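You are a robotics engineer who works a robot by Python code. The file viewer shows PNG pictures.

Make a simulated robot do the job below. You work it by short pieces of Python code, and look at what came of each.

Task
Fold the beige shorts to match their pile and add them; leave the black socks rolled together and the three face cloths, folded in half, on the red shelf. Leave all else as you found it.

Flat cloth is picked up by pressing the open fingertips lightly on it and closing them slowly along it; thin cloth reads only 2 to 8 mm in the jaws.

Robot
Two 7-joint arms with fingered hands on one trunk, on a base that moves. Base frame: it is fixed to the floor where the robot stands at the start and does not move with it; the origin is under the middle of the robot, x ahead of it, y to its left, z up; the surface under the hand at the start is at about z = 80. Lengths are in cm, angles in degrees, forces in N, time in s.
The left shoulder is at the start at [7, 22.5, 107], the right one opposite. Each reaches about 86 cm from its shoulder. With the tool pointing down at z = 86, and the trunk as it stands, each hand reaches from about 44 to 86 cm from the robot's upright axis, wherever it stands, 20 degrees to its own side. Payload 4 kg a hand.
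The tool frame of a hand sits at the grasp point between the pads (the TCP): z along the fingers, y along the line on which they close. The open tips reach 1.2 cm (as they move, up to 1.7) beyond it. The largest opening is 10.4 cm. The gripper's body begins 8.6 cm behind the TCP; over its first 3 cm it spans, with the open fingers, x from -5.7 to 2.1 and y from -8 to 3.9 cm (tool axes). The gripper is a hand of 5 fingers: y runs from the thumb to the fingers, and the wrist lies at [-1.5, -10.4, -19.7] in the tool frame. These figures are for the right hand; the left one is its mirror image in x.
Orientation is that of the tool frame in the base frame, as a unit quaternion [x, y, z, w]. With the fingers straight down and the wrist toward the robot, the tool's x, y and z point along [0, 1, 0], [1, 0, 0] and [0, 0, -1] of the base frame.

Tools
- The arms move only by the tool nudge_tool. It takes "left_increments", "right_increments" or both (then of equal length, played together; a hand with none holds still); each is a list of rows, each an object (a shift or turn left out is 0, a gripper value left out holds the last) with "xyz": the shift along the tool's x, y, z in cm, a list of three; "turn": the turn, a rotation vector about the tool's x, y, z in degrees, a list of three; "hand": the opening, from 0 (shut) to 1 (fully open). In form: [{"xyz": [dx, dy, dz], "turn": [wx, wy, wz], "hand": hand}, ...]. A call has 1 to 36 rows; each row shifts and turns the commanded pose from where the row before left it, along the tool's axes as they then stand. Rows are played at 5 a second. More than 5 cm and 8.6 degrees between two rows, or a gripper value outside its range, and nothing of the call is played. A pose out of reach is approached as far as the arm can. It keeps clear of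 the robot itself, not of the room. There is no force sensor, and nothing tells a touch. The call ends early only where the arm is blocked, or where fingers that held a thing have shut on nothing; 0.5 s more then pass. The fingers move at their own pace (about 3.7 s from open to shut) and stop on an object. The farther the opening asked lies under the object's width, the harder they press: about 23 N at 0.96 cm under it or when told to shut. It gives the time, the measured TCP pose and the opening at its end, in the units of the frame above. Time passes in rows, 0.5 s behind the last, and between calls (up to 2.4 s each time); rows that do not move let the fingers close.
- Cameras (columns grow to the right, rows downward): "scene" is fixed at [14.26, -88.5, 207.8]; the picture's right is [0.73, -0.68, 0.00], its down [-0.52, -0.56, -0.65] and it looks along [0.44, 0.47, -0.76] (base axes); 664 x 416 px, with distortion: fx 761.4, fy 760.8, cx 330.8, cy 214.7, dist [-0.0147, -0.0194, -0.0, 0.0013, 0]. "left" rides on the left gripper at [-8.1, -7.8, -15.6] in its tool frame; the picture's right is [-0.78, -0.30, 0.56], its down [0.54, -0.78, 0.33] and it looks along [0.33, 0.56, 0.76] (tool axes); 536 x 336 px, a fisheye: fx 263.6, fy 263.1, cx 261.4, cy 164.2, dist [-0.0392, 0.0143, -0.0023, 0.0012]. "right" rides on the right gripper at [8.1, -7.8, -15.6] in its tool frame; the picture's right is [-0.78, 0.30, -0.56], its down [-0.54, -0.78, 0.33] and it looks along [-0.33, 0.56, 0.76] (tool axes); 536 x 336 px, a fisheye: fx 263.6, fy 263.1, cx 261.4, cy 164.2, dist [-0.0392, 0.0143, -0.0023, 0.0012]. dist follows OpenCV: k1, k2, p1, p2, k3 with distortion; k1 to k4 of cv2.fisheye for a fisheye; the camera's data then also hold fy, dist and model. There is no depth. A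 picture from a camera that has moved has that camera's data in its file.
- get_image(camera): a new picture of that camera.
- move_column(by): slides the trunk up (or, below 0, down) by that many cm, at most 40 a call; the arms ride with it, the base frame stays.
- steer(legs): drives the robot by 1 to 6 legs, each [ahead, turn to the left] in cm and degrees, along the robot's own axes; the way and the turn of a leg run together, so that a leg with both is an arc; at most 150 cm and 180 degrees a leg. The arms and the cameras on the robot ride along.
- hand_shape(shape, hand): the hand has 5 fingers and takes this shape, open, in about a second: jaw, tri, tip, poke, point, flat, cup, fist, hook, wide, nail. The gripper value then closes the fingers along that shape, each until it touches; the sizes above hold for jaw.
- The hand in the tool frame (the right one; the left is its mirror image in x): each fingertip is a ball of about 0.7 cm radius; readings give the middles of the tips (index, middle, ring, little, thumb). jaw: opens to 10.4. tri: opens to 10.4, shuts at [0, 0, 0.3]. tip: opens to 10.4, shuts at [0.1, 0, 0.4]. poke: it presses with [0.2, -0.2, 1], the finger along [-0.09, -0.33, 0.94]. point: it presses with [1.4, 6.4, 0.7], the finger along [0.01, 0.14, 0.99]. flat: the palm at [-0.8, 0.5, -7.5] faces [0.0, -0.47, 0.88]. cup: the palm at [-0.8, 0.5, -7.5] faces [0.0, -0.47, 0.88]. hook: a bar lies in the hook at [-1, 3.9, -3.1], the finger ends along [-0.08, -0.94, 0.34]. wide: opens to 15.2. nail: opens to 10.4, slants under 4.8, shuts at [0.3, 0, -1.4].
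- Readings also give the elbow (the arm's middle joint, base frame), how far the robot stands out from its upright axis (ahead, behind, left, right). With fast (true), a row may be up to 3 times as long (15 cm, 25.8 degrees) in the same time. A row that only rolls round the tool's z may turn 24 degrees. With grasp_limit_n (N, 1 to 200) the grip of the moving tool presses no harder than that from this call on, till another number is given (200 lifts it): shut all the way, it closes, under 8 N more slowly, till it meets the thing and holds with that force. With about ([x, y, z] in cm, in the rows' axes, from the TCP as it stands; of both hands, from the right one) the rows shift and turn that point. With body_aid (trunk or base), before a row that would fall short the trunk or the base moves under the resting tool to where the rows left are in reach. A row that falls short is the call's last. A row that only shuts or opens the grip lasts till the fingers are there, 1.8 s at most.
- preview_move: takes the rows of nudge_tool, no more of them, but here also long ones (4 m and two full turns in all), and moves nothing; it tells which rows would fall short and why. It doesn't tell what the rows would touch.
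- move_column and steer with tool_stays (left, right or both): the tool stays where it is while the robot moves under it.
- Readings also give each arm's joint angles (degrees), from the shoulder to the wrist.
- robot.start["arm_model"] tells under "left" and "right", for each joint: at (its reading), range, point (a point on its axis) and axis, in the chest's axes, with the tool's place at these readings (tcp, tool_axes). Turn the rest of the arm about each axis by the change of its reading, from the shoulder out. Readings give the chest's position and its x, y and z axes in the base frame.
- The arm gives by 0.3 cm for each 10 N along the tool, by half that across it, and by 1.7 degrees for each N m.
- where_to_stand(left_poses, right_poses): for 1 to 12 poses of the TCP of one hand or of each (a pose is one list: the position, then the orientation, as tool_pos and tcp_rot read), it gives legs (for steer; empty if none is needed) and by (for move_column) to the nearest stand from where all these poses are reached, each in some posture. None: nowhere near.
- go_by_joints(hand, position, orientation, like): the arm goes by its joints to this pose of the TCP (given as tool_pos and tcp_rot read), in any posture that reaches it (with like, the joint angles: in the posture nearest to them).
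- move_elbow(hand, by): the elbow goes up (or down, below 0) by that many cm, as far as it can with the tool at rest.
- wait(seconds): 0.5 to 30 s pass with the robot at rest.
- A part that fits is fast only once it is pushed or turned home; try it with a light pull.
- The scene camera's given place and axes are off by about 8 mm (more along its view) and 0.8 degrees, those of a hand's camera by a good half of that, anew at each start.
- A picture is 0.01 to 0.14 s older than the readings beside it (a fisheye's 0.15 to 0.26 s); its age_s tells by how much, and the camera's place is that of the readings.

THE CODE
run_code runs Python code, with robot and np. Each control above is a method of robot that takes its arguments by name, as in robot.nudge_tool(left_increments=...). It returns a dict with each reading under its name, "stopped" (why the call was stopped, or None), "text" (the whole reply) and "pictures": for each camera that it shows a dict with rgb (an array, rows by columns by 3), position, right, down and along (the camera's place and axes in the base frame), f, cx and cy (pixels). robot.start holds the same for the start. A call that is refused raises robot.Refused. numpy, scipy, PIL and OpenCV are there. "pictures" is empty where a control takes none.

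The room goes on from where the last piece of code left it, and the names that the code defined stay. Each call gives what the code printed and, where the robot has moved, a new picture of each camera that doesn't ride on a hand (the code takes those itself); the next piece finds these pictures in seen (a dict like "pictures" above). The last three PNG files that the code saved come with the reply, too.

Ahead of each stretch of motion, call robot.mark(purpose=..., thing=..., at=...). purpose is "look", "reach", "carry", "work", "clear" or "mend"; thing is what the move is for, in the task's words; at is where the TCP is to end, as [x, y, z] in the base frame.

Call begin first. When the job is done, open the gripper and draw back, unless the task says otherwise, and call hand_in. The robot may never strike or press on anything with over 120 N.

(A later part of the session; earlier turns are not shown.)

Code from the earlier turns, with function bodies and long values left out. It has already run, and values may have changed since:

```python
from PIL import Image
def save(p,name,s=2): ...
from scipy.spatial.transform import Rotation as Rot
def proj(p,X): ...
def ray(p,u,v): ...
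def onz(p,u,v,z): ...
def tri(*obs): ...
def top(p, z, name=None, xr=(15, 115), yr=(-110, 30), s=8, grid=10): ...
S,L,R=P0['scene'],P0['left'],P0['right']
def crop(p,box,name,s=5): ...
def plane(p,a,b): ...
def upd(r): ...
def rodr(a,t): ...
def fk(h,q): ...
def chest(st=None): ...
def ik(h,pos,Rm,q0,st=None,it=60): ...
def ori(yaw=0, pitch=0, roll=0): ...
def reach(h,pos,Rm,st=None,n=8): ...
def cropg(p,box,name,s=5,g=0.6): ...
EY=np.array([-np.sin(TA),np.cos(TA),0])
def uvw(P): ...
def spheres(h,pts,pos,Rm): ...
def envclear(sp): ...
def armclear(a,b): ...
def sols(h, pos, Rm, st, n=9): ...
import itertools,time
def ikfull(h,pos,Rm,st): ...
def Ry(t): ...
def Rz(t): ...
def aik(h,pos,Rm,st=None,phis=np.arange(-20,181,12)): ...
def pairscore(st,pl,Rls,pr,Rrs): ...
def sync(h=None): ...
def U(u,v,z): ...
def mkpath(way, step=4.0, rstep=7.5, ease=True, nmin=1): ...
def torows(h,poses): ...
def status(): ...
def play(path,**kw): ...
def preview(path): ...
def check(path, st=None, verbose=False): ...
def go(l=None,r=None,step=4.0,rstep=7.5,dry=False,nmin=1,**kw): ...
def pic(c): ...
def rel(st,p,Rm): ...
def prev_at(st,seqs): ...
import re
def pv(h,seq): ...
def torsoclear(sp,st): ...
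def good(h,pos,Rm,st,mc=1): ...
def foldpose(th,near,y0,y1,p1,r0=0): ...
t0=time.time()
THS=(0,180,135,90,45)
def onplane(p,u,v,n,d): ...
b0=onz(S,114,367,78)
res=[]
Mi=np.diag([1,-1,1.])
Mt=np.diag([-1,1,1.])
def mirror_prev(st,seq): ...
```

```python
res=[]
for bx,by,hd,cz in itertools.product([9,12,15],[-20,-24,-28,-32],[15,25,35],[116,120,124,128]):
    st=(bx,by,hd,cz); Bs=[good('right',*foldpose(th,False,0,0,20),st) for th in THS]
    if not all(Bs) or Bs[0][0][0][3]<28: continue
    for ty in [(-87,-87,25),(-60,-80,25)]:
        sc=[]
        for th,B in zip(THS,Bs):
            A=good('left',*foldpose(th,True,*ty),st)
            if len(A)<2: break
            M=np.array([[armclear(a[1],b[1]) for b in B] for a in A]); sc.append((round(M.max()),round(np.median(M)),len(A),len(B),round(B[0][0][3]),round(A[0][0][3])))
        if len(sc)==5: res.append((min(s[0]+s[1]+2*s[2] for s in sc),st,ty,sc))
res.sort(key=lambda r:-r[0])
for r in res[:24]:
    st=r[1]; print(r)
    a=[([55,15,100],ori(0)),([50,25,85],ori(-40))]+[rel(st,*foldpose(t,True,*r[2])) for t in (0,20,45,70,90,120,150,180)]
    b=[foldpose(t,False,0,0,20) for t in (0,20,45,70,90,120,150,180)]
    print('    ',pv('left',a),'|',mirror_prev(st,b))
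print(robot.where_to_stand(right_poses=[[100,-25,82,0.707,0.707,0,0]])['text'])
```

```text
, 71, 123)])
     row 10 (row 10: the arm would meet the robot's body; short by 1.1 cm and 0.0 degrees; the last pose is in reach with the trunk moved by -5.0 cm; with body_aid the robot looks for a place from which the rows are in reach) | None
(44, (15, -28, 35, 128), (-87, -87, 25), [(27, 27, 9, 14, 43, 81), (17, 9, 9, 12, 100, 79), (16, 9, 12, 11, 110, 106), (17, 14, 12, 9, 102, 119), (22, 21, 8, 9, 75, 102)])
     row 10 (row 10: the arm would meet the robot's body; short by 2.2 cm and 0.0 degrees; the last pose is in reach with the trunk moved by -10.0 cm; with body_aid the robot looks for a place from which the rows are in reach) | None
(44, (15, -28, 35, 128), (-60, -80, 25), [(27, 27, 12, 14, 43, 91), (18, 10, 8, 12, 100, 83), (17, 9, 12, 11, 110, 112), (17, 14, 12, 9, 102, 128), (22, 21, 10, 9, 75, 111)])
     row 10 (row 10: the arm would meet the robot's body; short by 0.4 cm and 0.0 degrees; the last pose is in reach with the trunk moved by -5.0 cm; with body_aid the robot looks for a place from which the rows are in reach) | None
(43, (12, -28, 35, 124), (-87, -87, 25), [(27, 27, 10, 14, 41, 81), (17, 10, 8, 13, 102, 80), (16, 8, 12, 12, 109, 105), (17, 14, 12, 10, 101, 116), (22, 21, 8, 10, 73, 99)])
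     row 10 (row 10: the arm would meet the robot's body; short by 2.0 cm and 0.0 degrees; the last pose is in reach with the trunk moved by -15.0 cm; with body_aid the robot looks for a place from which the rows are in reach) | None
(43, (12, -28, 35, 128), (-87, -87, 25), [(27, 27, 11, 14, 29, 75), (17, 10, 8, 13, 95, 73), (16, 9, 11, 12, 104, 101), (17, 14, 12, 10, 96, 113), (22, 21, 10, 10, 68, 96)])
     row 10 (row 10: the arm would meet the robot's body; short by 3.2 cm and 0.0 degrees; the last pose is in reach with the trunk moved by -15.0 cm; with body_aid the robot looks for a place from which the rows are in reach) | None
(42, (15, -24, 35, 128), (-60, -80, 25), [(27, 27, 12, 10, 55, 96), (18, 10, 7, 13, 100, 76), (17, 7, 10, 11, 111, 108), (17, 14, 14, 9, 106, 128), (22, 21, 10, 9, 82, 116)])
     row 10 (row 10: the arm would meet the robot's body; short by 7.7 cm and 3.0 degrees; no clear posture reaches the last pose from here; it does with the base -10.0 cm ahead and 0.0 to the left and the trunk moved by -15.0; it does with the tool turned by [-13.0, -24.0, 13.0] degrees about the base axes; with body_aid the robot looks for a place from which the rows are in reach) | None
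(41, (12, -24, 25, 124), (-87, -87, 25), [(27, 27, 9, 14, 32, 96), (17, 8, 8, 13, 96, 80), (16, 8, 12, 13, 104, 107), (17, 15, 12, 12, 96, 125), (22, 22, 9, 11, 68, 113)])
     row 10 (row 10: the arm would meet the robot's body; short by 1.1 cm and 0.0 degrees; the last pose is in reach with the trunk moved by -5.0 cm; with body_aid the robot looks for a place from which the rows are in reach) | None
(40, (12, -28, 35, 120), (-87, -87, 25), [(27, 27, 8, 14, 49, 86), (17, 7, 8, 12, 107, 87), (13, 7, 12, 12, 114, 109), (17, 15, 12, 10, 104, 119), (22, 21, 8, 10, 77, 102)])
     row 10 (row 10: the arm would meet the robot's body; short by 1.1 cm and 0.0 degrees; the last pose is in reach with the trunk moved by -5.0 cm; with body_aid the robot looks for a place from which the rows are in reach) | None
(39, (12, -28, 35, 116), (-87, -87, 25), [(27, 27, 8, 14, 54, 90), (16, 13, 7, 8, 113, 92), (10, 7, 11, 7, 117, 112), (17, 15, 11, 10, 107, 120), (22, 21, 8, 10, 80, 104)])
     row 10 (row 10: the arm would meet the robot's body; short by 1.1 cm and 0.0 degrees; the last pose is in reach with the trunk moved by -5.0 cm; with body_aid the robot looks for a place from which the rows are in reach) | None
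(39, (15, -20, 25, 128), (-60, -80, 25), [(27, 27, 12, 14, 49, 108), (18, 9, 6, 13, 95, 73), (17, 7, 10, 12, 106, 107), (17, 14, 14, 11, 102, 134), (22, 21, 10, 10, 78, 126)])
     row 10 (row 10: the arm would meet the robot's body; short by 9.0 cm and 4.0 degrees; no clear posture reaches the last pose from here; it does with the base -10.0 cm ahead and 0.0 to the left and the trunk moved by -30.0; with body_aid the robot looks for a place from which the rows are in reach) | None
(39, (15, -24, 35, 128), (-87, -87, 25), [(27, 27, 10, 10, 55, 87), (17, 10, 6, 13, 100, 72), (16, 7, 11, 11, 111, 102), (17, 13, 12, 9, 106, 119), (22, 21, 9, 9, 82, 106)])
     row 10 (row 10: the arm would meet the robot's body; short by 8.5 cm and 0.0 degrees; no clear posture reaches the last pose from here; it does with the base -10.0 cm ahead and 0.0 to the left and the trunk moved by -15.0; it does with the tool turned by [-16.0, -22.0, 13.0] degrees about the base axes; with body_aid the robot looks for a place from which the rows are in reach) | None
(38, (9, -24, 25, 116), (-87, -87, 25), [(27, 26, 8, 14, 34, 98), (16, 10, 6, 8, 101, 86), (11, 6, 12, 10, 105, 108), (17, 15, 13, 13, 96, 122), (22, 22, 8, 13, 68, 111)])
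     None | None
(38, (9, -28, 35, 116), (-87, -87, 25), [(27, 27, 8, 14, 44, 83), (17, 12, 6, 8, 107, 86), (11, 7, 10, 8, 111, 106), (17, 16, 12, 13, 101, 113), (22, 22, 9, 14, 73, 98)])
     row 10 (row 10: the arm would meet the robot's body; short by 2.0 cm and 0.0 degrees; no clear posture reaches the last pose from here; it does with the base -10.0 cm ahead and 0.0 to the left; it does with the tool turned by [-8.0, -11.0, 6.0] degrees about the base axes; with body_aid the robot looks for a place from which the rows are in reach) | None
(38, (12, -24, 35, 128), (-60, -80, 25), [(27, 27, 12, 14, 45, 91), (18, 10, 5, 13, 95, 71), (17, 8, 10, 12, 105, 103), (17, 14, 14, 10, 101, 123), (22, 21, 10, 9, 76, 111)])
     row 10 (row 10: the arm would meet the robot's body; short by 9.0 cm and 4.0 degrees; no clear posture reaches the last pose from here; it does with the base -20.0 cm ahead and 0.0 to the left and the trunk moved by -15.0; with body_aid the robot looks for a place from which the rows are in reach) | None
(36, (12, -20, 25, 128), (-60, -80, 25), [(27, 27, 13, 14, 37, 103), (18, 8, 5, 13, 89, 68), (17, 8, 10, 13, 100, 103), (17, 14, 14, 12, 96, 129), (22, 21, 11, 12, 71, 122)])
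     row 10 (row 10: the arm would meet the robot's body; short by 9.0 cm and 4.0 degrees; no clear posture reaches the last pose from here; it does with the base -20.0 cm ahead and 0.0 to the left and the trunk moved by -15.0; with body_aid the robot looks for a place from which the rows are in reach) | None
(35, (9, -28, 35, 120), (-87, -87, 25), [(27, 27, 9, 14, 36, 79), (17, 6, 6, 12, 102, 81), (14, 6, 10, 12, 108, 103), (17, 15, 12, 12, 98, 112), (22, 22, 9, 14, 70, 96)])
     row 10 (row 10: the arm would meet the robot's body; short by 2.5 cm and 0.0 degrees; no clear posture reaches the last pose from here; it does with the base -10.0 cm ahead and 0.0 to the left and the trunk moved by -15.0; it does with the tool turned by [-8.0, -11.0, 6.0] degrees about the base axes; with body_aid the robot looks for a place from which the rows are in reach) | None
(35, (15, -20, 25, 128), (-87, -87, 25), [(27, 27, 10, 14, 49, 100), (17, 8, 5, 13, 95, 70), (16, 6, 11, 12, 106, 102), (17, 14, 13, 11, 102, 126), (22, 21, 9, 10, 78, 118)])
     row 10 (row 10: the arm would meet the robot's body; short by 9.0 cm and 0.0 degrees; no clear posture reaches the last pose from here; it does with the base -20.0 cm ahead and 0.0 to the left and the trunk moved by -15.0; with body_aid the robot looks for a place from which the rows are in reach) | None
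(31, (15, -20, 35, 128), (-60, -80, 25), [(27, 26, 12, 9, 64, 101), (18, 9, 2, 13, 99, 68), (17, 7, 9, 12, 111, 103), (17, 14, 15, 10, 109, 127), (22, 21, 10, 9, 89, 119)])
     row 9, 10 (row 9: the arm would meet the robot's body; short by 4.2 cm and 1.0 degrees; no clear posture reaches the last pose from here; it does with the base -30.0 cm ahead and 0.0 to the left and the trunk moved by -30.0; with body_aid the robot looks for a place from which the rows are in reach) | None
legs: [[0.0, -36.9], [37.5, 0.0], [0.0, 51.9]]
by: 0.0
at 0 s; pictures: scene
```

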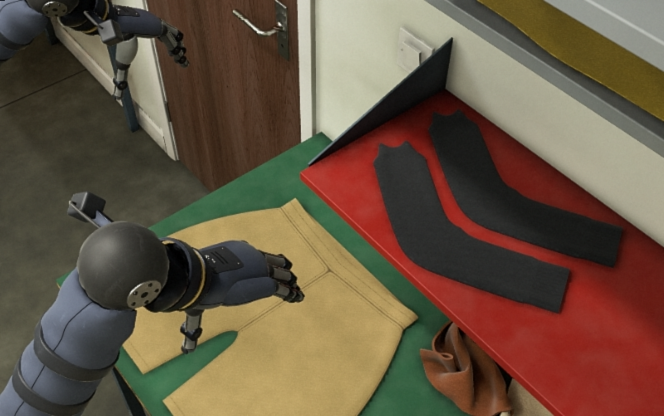

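```python
for st in [(14,-32,25,122),(14,-30,25,122),(12,-30,28,120),(15,-32,25,126),(14,-28,20,120),(12,-32,30,120)]:
    ty=(-87,-87,25)
    Bs=[good('right',*foldpose(th,False,0,0,20),st) for th in THS]; sc=[]
    for th,B in zip(THS,Bs):
        A=good('left',*foldpose(th,True,*ty),st)
        if not A or not B: sc.append(None); continue
        M=np.array([[armclear(a[1],b[1]) for b in B] for a in A]); sc.append((round(M.max()),round(np.median(M)),len(A),len(B),round(B[0][0][3])))
    a=[([55,15,100],ori(0)),([50,25,85],ori(-40))]+[rel(st,*foldpose(t,True,*ty)) for t in (0,20,45,70,90,120,150,180)]
    a.append(rel(st,a0:=foldpose(180,True,*ty)[0]+[0,-3,0],foldpose(180,True,*ty)[1]))
    b=[foldpose(t,False,0,0,20) for t in (0,20,45,70,90,120,150,180)]
    print(st,sc,str(pv('left',a))[:80],'|',str(mirror_prev(st,b))[:80])
```

```text
(14, -32, 25, 122) [None, (17, 9, 12, 12, 101), (16, 9, 15, 11, 106), (17, 16, 11, 9, 92), (22, 22, 8, 13, 56)] None | row 2 (row 2: the arm is stretched; short by 1.9 cm and 1.0 degrees; another pos
(14, -30, 25, 122) [None, (17, 10, 11, 13, 102), (16, 9, 14, 12, 107), (17, 15, 10, 9, 95), (22, 22, 8, 11, 62)] None | row 2 (row 2: the arm is stretched; short by 0.3 cm and 0.0 degrees; another pos
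(12, -30, 28, 120) [None, (17, 9, 11, 13, 103), (16, 9, 12, 13, 108), (17, 15, 11, 11, 95), (22, 22, 9, 13, 63)] None | None
(15, -32, 25, 126) [None, (17, 10, 12, 12, 97), (16, 10, 14, 11, 103), (17, 15, 9, 9, 90), (22, 22, 7, 10, 53)] None | row 2 (row 2: the arm is stretched; short by 2.8 cm and 2.0 degrees; another pos
(14, -28, 20, 120) [None, (17, 8, 12, 13, 102), None, (17, 15, 11, 10, 94), (22, 22, 9, 13, 61)] None | None
(12, -32, 30, 120) [None, (17, 10, 12, 13, 103), (16, 9, 13, 12, 108), (17, 15, 10, 10, 94), (22, 22, 8, 13, 61)] None | row 2 (row 2: the arm is stretched; short by 0.5 cm and 0.0 degrees; another pos
at 0 s; pictures: scene
```

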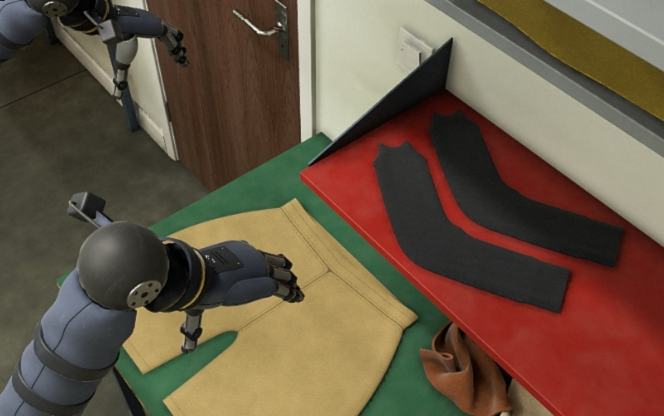

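```python
for q,sp,m in aik('right',[40,-22,100],ori(5,15)): print(q.round(),sp[4,:3].round(),round(m))
print()
for q,sp,m in aik('left',[42,18,100],ori(-35,10)): print(q.round(),sp[4,:3].round(),round(m))
st=(0,0,0,121)
print()
for q,sp,m in aik('right',[42,-20,102],ori(0,10),st): print(q.round(),sp[4,:3].round(),round(m))
print()
for q,sp,m in aik('left',[42,18,102],ori(-45,10),st): print(q.round(),sp[4,:3].round(),round(m))
```

```text
[  48.   37.   -7.  137.   70. -110.   24.] [28. 42. 91.] 5
[ 50.  47. -14. 137.  74. -99.  27.] [26. 46. 94.] 7
[ 56.  58. -23. 137.  78. -88.  30.] [23. 50. 98.] 7
[ 68.  67. -39. 137.  81. -77.  32.] [ 21.  52. 103.] 7
[ 94.  73. -69. 137.  85. -66.  34.] [ 18.  54. 109.] 7
[ 133.   73. -111.  137.   88.  -54.   35.] [ 16.  54. 114.] 7
[ 159.   67. -141.  137.   91.  -43.   35.] [ 14.  52. 120.] 6
[ -9. 123.  23. 137.  96. -31.  33.] [ 12.  50. 125.] 7
[ -4. 133.  14. 137. 104. -20.  29.] [ 10.  46. 130.] 7
[ -1. 143.   7. 137. 126.  -9.  10.] [ 10.  42. 134.] 4


[  19.   23.    4.  137.   57. -105.   -7.] [19. 35. 93.] 7
[ 19.  34.  -1. 137.  62. -96.  -1.] [18. 41. 96.] 7
[ 20.  44.  -6. 137.  66. -85.   4.] [17. 45. 99.] 7
[ 22.  55. -14. 137.  68. -75.   8.] [ 16.  49. 104.] 7
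[ 30.  65. -25. 137.  70. -64.  12.] [ 16.  52. 109.] 7
[ 48.  74. -48. 137.  72. -53.  17.] [ 16.  54. 115.] 7
[ 92.  78. -96. 137.  72. -42.  22.] [ 16.  54. 121.] 7
[ 131.   73. -138.  137.   71.  -31.   28.] [ 16.  54. 127.] 7
[-34. 117.  22. 137.  66. -21.  37.] [ 17.  52. 133.] 7
[-28. 127.  12. 137.  47. -11.  60.] [ 18.  49. 138.] 7
[-25. 138.   5. 137. -21.  -8. 133.] [ 19.  45. 142.] 7
at 0 s; pictures: none, as the robot has not moved
```

```python
st=(0,0,0,121)
for q,sp,m in aik('right',[46,-14,93],ori(0,5),st): print(q.round(),sp[4,:3].round(),round(m))
print()
for q,sp,m in aik('left',[44,16,93],ori(-55,0),st): print(q.round(),sp[4,:3].round(),round(m))
robot.mark(purpose='reach',thing='beige shorts',at=[46,-14,93])
r=upd(robot.move_column(by=14)); sync(); status()
```

```text
[  6. -13.  -9. 133. -16. -98.  -2.] [ 12. -15.  89.] 10
[   8.   -2.  -14.  133.  -10. -100.    9.] [ 14. -21.  89.] 11
[  12.    8.  -20.  133.   -4. -102.   20.] [ 15. -26.  89.] 11
[  16.   18.  -26.  133.    3. -102.   32.] [ 17. -32.  91.] 11
[  22.   27.  -34.  133.    9. -101.   43.] [ 20. -36.  94.] 11
[ 30.  35. -44. 133.  15. -98.  55.] [ 22. -40.  98.] 11
[ 40.  42. -56. 133.  20. -95.  65.] [ 24. -43. 102.] 11
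[ 53.  47. -71. 133.  25. -90.  76.] [ 27. -45. 107.] 11
[ 69.  49. -88. 133.  29. -85.  86.] [ 29. -46. 113.] 11
[  85.   48. -105.  133.   32.  -80.   96.] [ 30. -46. 118.] 11
[  99.   44. -121.  133.   33.  -74.  105.] [ 32. -44. 124.] 11
[ 110.   37. -134.  133.   34.  -67.  115.] [ 33. -41. 129.] 11
[ 119.   29. -144.  133.   34.  -61.  126.] [ 34. -37. 134.] 3

[  16.    6.    2.  124.   39. -113.  -33.] [18. 26. 90.] 2
[  16.   16.   -4.  124.   47. -105.  -25.] [18. 32. 91.] 10
[ 18.  27. -11. 124.  54. -97. -18.] [18. 37. 93.] 18
[ 21.  37. -19. 124.  59. -88. -11.] [18. 42. 97.] 20
[ 26.  46. -28. 124.  63. -78.  -6.] [ 19.  46. 101.] 20
[ 35.  55. -42. 124.  67. -68.  -1.] [ 20.  49. 105.] 20
[ 51.  61. -61. 124.  70. -58.   3.] [ 21.  51. 111.] 20
[ 72.  64. -86. 124.  72. -48.   8.] [ 22.  51. 116.] 20
[  95.   62. -112.  124.   74.  -37.   12.] [ 24.  51. 122.] 20
[ 112.   57. -133.  124.   74.  -27.   18.] [ 25.  49. 127.] 14
[-57. 131.  32. 124.  70. -16.  27.] [ 27.  47. 132.] 9
[-51. 140.  21. 124.  48.  -7.  55.] [ 28.  43. 136.] 7
left [ 57.73  -1.92 144.65] err [0. 0. 0.] 0.0 w 10.37 elbow [28.8, 15.2, 144.8] q [138.0, -9.0, -92.0, 24.0, 98.0, -98.0, 34.0]
right [ 38.06 -47.86 150.6 ] err [0. 0. 0.] 0.0 w 10.37 elbow [9.2, -44.1, 146.0] q [-1.0, 137.0, 36.0, 49.0, 124.0, -104.0, -7.0]
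base [0.21, -0.25, 0.1] chest [0.04, -0.04, 121.02] t 2.3
at 2 s; pictures: scene
```

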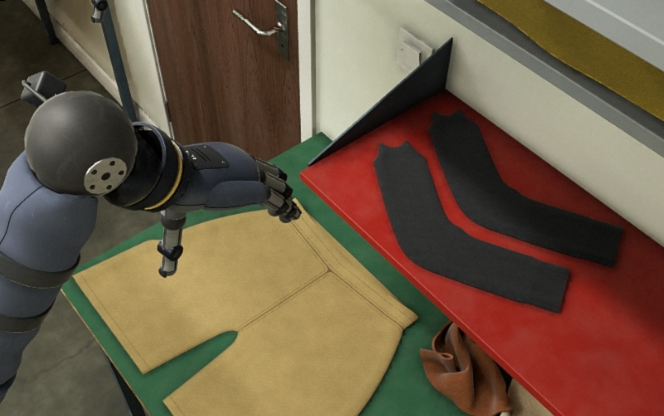

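```python
R1=pic('right'); save(R1,'a.png')
robot.mark(purpose='reach',thing='beige shorts',at=[44,16,96])
r=upd(robot.go_by_joints(hand='left',position=[44,16,96],orientation=Rot.from_matrix(ori(-55)).as_quat().tolist(),like=[24,40,-22,124,59,-86,-10])); print(r['stopped'])
robot.mark(purpose='reach',thing='beige shorts',at=[46,-16,96])
r=upd(robot.go_by_joints(hand='right',position=[46,-16,96],orientation=Rot.from_matrix(ori(0,5)).as_quat().tolist(),like=[30,35,-44,133,15,-98,55])); print(r['stopped'])
sync(); status()
R2=pic('right'); save(R2,'b.png'); L2=pic('left'); save(L2,'c.png')
```

```text
None
None
left [44.06 16.03 95.98] err [0. 0. 0.] 0.0 w 10.37 elbow [20.2, 43.4, 99.1] q [27.0, 41.0, -21.0, 126.0, 64.0, -88.0, -7.0]
right [ 46.02 -15.99  95.98] err [0. 0. 0.] 0.0 w 10.37 elbow [22.3, -41.4, 98.6] q [31.0, 37.0, -38.0, 135.0, 21.0, -101.0, 52.0]
base [0.21, -0.25, 0.1] chest [0.02, 0.03, 121.01] t 10.7
at 11 s; pictures: scene, a.png, b.png, c.png
```

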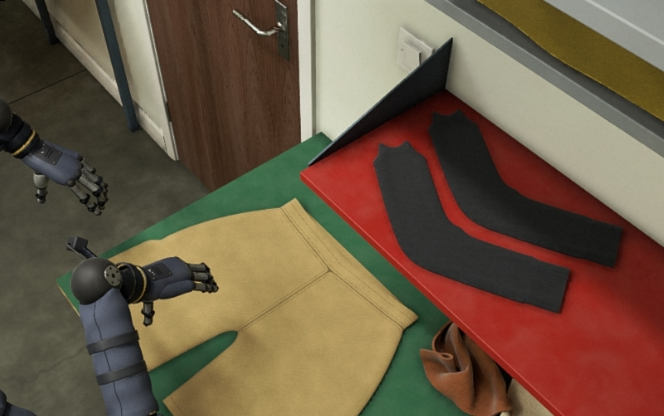

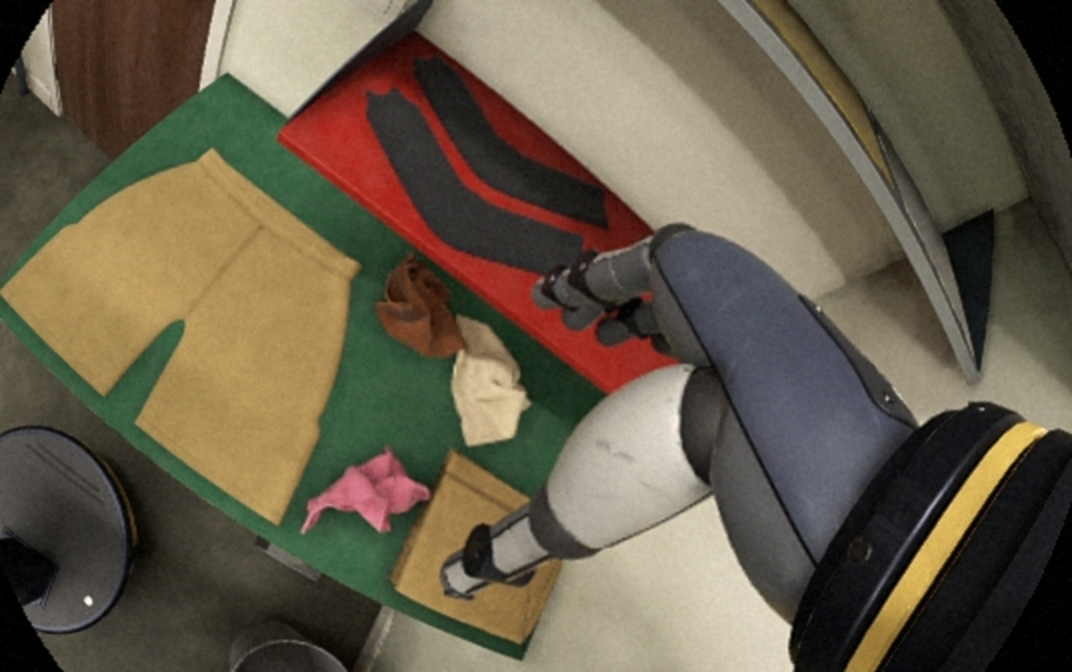

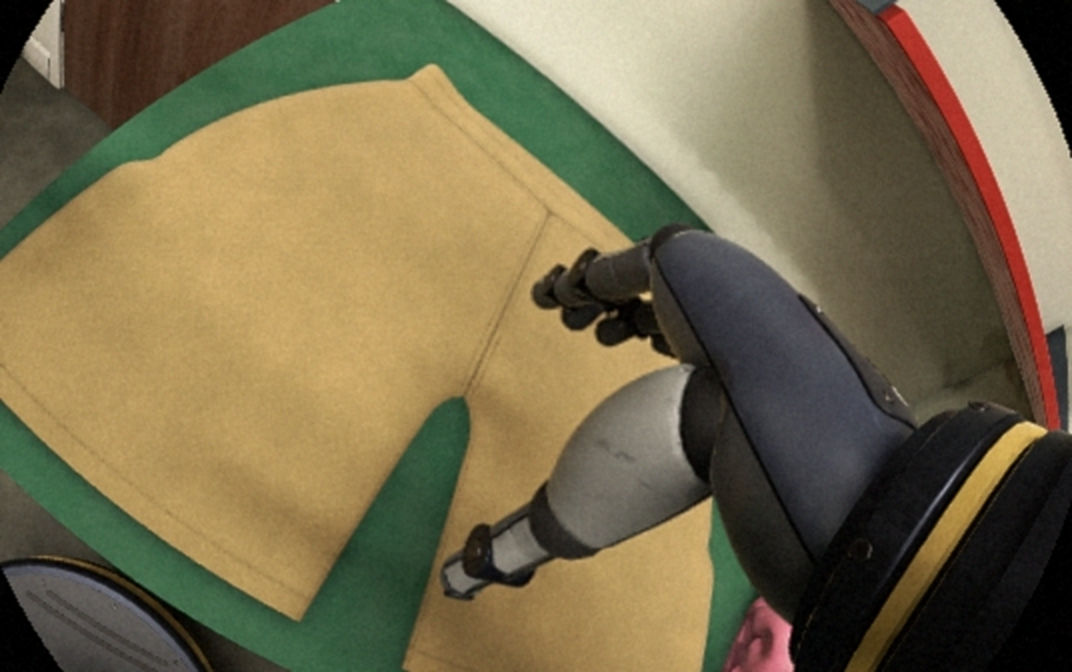

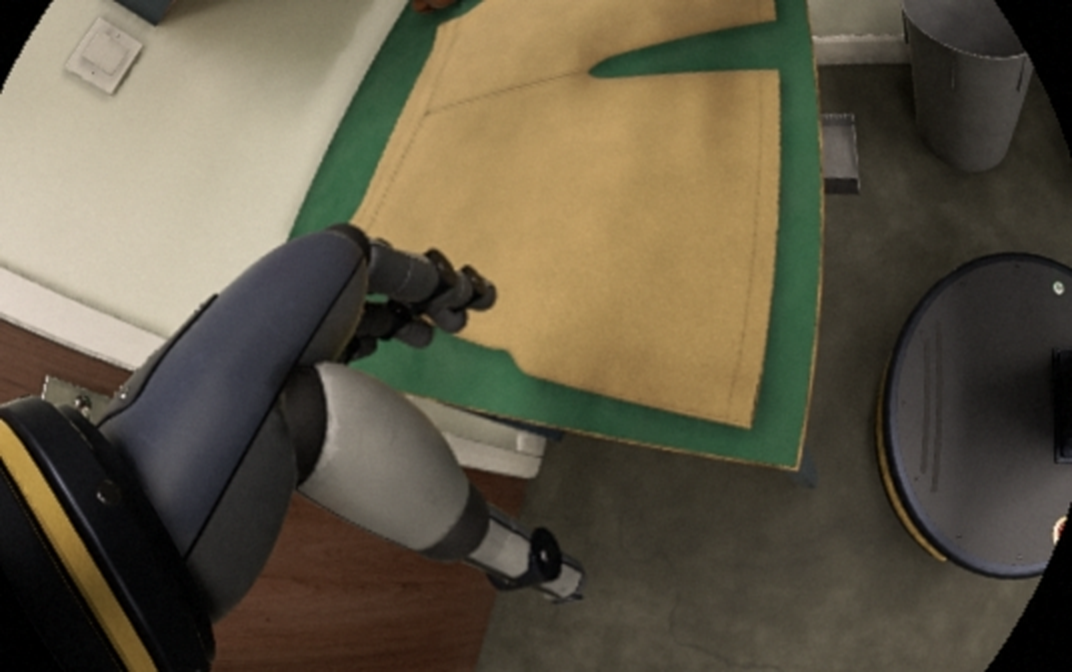

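```python
top(L2,0,'a.png',xr=(-30,70),yr=(-110,40),s=6)
top(R1,0,'b.png',xr=(-30,70),yr=(-110,40),s=6)
print('tray',tri((L2,858/2,183/2),(R,130,271)),tri((L2,855/2,115/2),(R,164,292)))
print('inner hem L',tri((R2,302/2,620/2),(L2,778/2,70/2),(R,86/2,373/2),(L,912/2,594/2)))
print('crotch',tri((R2,461/2,396/2),(L2,589/2,72/2),(R,180/2,287/2),(L,884/2,437/2)))
print('band',tri((R2,549/2,212/2),(L2,427/2,113/2),(R,274/2,185/2),(L,799/2,285/2)))
print('waistL',tri((R2,435/2,64/2),(R,220/2,101/2),(L,658/2,315/2)))
a=top(R2,80.3,xr=(30,90),yr=(-55,20),s=9);b=top(L2,80.3,xr=(30,90),yr=(-55,20),s=9)
Image.fromarray(np.hstack([a,b])).save('c.png')
```

```text
tray (array([ 30.2, -55.9,   3.7]), [0.42, 0.42]) (array([ 28. , -78.4,   2.3]), [0.43, 0.43])
inner hem L (array([ 36.7, -15. ,  80.4]), [0.14, 0.51, 0.59, 0.63])
crotch (array([ 55.2, -19.7,  80.2]), [0.39, 0.59, 0.61, 0.06])
band (array([ 78.3, -21. ,  80.5]), [0.28, 0.61, 0.67, 0.32])
waistL (array([85.9, -2.2, 81. ]), [0.41, 0.77, 0.55])
at 11 s; pictures: a.png, b.png, c.png
```

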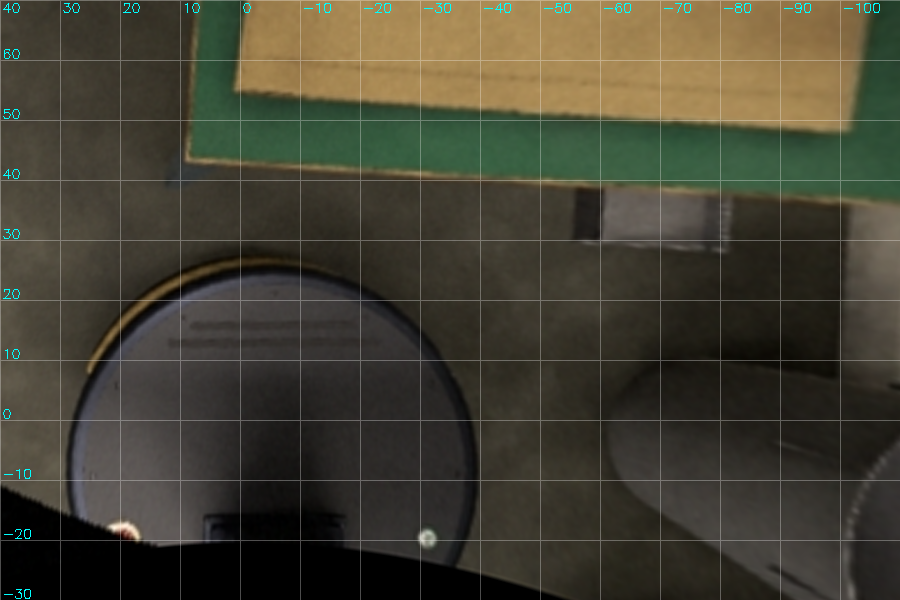

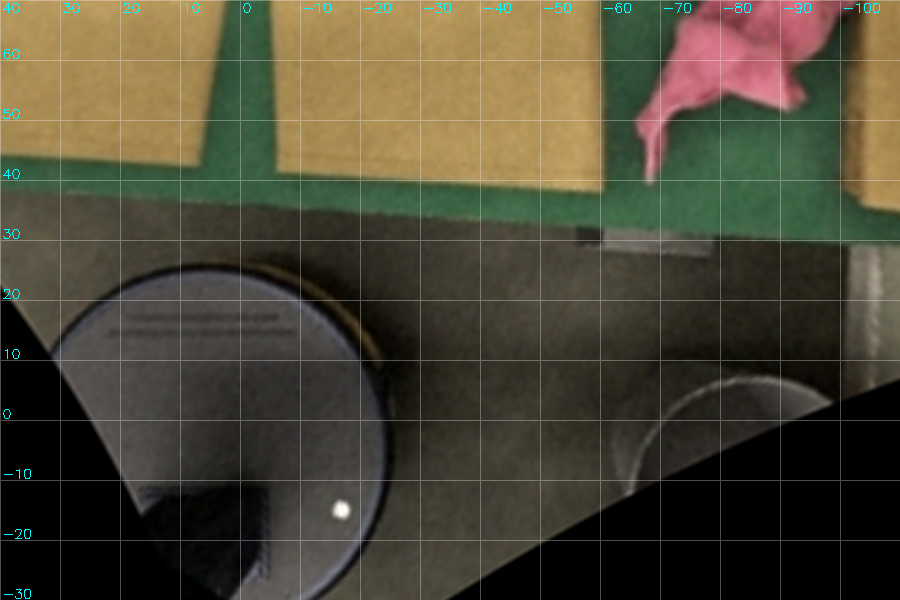

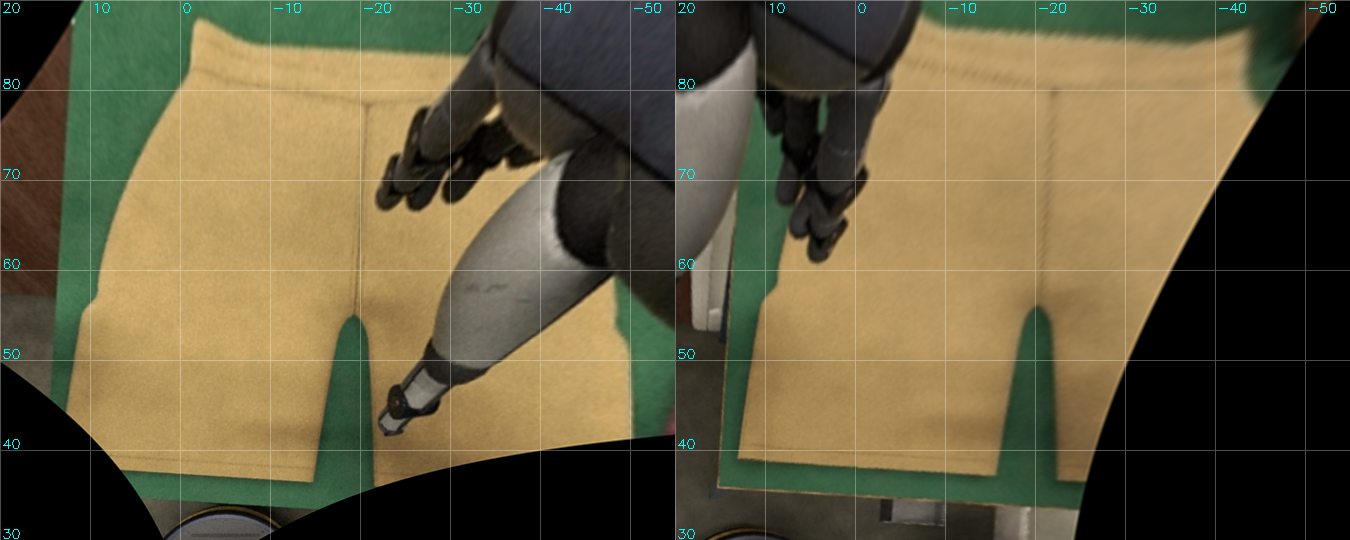

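```python
robot.mark(purpose='reach',thing='beige shorts',at=[62,-23,96])
r=upd(robot.steer(legs=[[0,-63.7],[31,0]])); print(r['stopped']); sync(); status()
R3=pic('right'); save(R3,'a.png'); L3=pic('left'); save(L3,'b.png')
```

```text
None
left [ 47.05 -60.36  96.11] err [0. 0. 0.] 0.0 w 10.37 elbow [61.5, -27.1, 99.1] q [27.0, 41.0, -21.0, 126.0, 64.0, -88.0, -6.0]
right [ 19.09 -76.09  96.12] err [0. 0. 0.] 0.0 w 10.37 elbow [-14.0, -66.0, 98.7] q [31.0, 37.0, -38.0, 135.0, 21.0, -101.0, 52.0]
base [13.63, -27.86, -64.0] chest [13.46, -27.67, 121.01] t 15.7
at 16 s; pictures: scene, a.png, b.png
```

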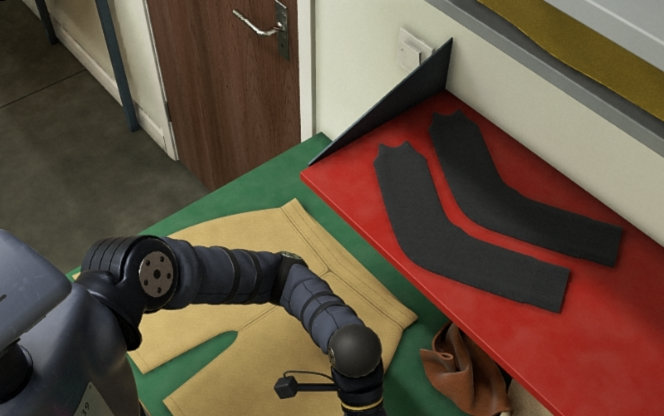

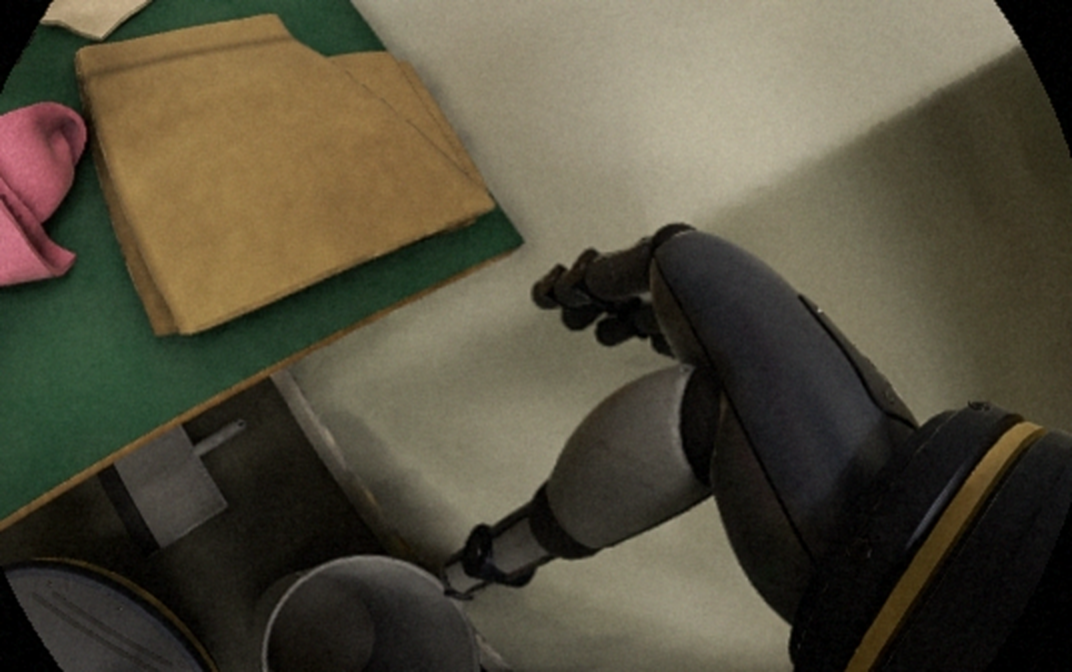

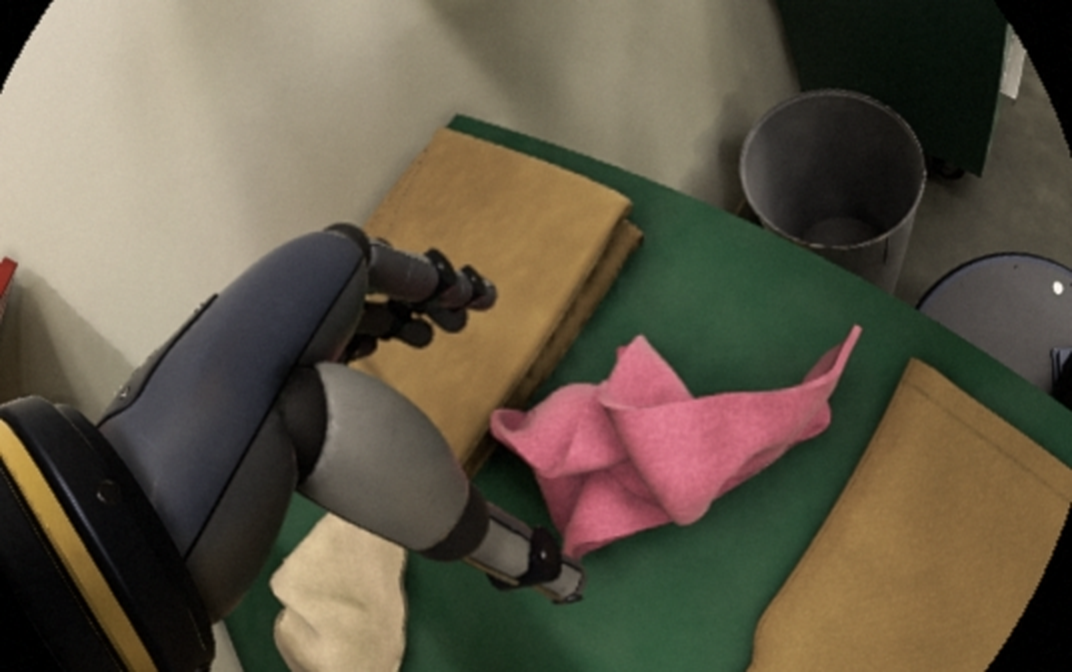

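```python
print('near-left top',tri((R3,186/2,331/2),(L3,632/2,203/2),(R,214.5,300)))
print('near-right top',tri((R3,494/2,207/2),(L3,441/2,128/2),(R,284,328)))
print('far-left top',tri((R3,77/2,48/2),(R,245,218.5)))
print('near-left low',tri((R3,158/2,335/2),(L3,643/2,236/2)))
print('table corner',tri((R3,524/2,242/2),(L3,457/2,114/2),(R1,523/2,659/2)))
top(R3,83,'a.png',xr=(25,72),yr=(-110,-60),s=18,grid=5)
crop(L3,(200,50,450,300),'b.png',4)
```

```text
near-left top (array([ 32.9, -71.4,  83. ]), [0.5, 0.15, 0.35])
near-right top (array([ 31.2, -98.8,  82.7]), [0.57, 0.34, 0.27])
far-left top (array([ 60.6, -72.1,  81.5]), [0.17, 0.17])
near-left low (array([ 34.1, -70.1,  81.1]), [0.46, 0.46])
table corner (array([  27.9, -102.3,   80. ]), [0.64, 0.34, 0.61])
at 16 s; pictures: a.png, b.png
```

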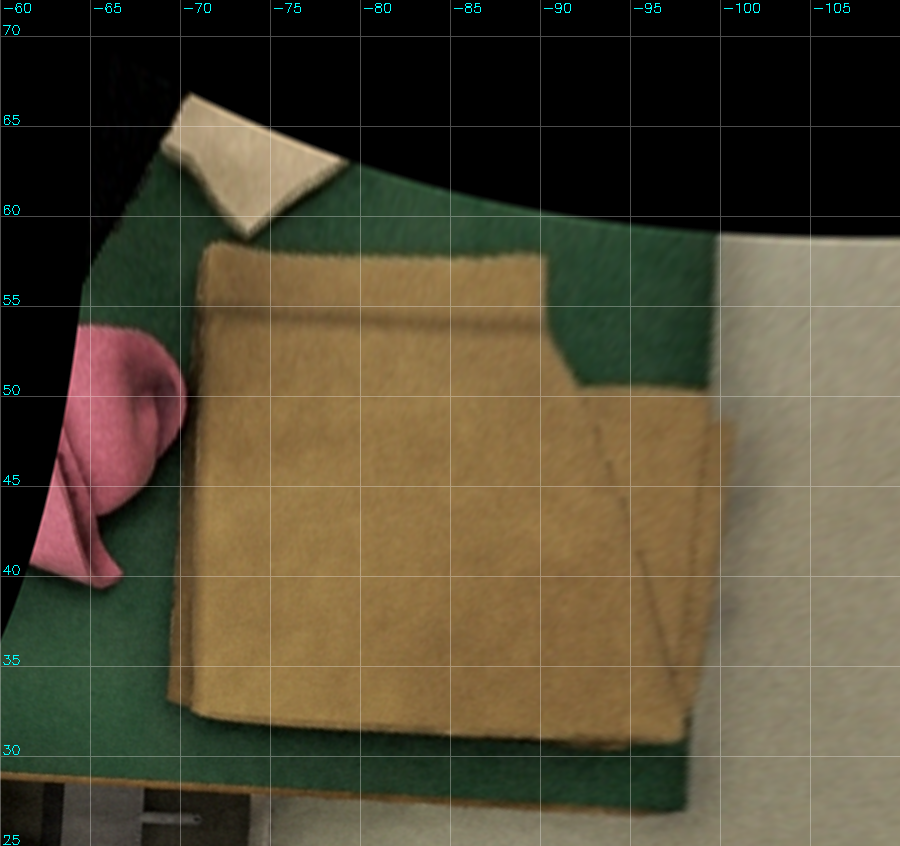

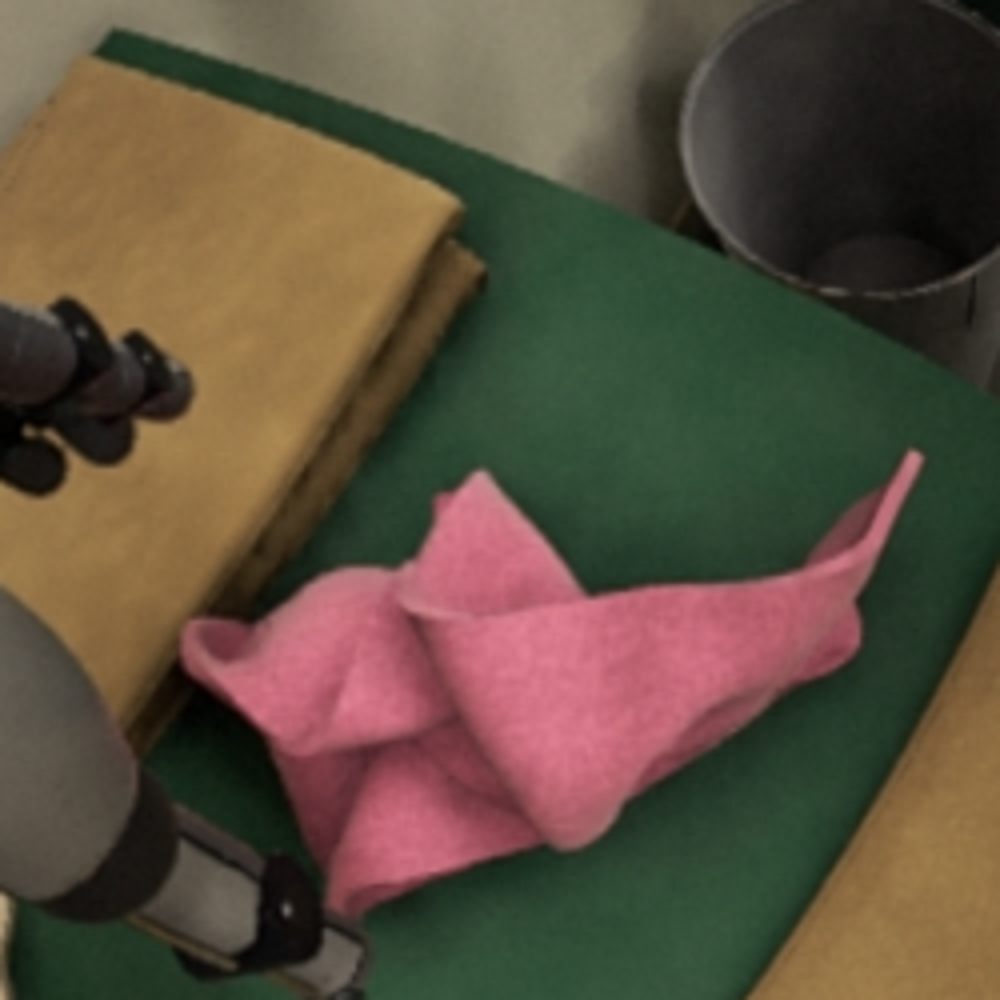

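```python
r=upd(robot.steer(legs=[[0,89]])); print(r['stopped']); sync(); status()
R4=pic('right'); save(R4,'a.png'); L4=pic('left'); save(L4,'b.png')
a=top(R4,80.3,xr=(30,92),yr=(-55,20),s=9);b=top(L4,80.3,xr=(30,92),yr=(-55,20),s=9)
Image.fromarray(np.hstack([a,b])).save('c.png')
```

```text
None
left [46.17  5.76 96.04] err [0. 0. 0.] 0.0 w 10.37 elbow [12.7, 20.0, 99.1] q [27.0, 41.0, -22.0, 126.0, 64.0, -88.0, -6.0]
right [ 61.93 -22.22  96.03] err [0. 0. 0.] 0.0 w 10.37 elbow [51.8, -55.4, 98.7] q [31.0, 37.0, -38.0, 135.0, 21.0, -101.0, 52.0]
base [13.65, -28.14, 26.2] chest [13.59, -27.9, 121.01] t 19.9
at 20 s; pictures: scene, a.png, b.png, c.png
```

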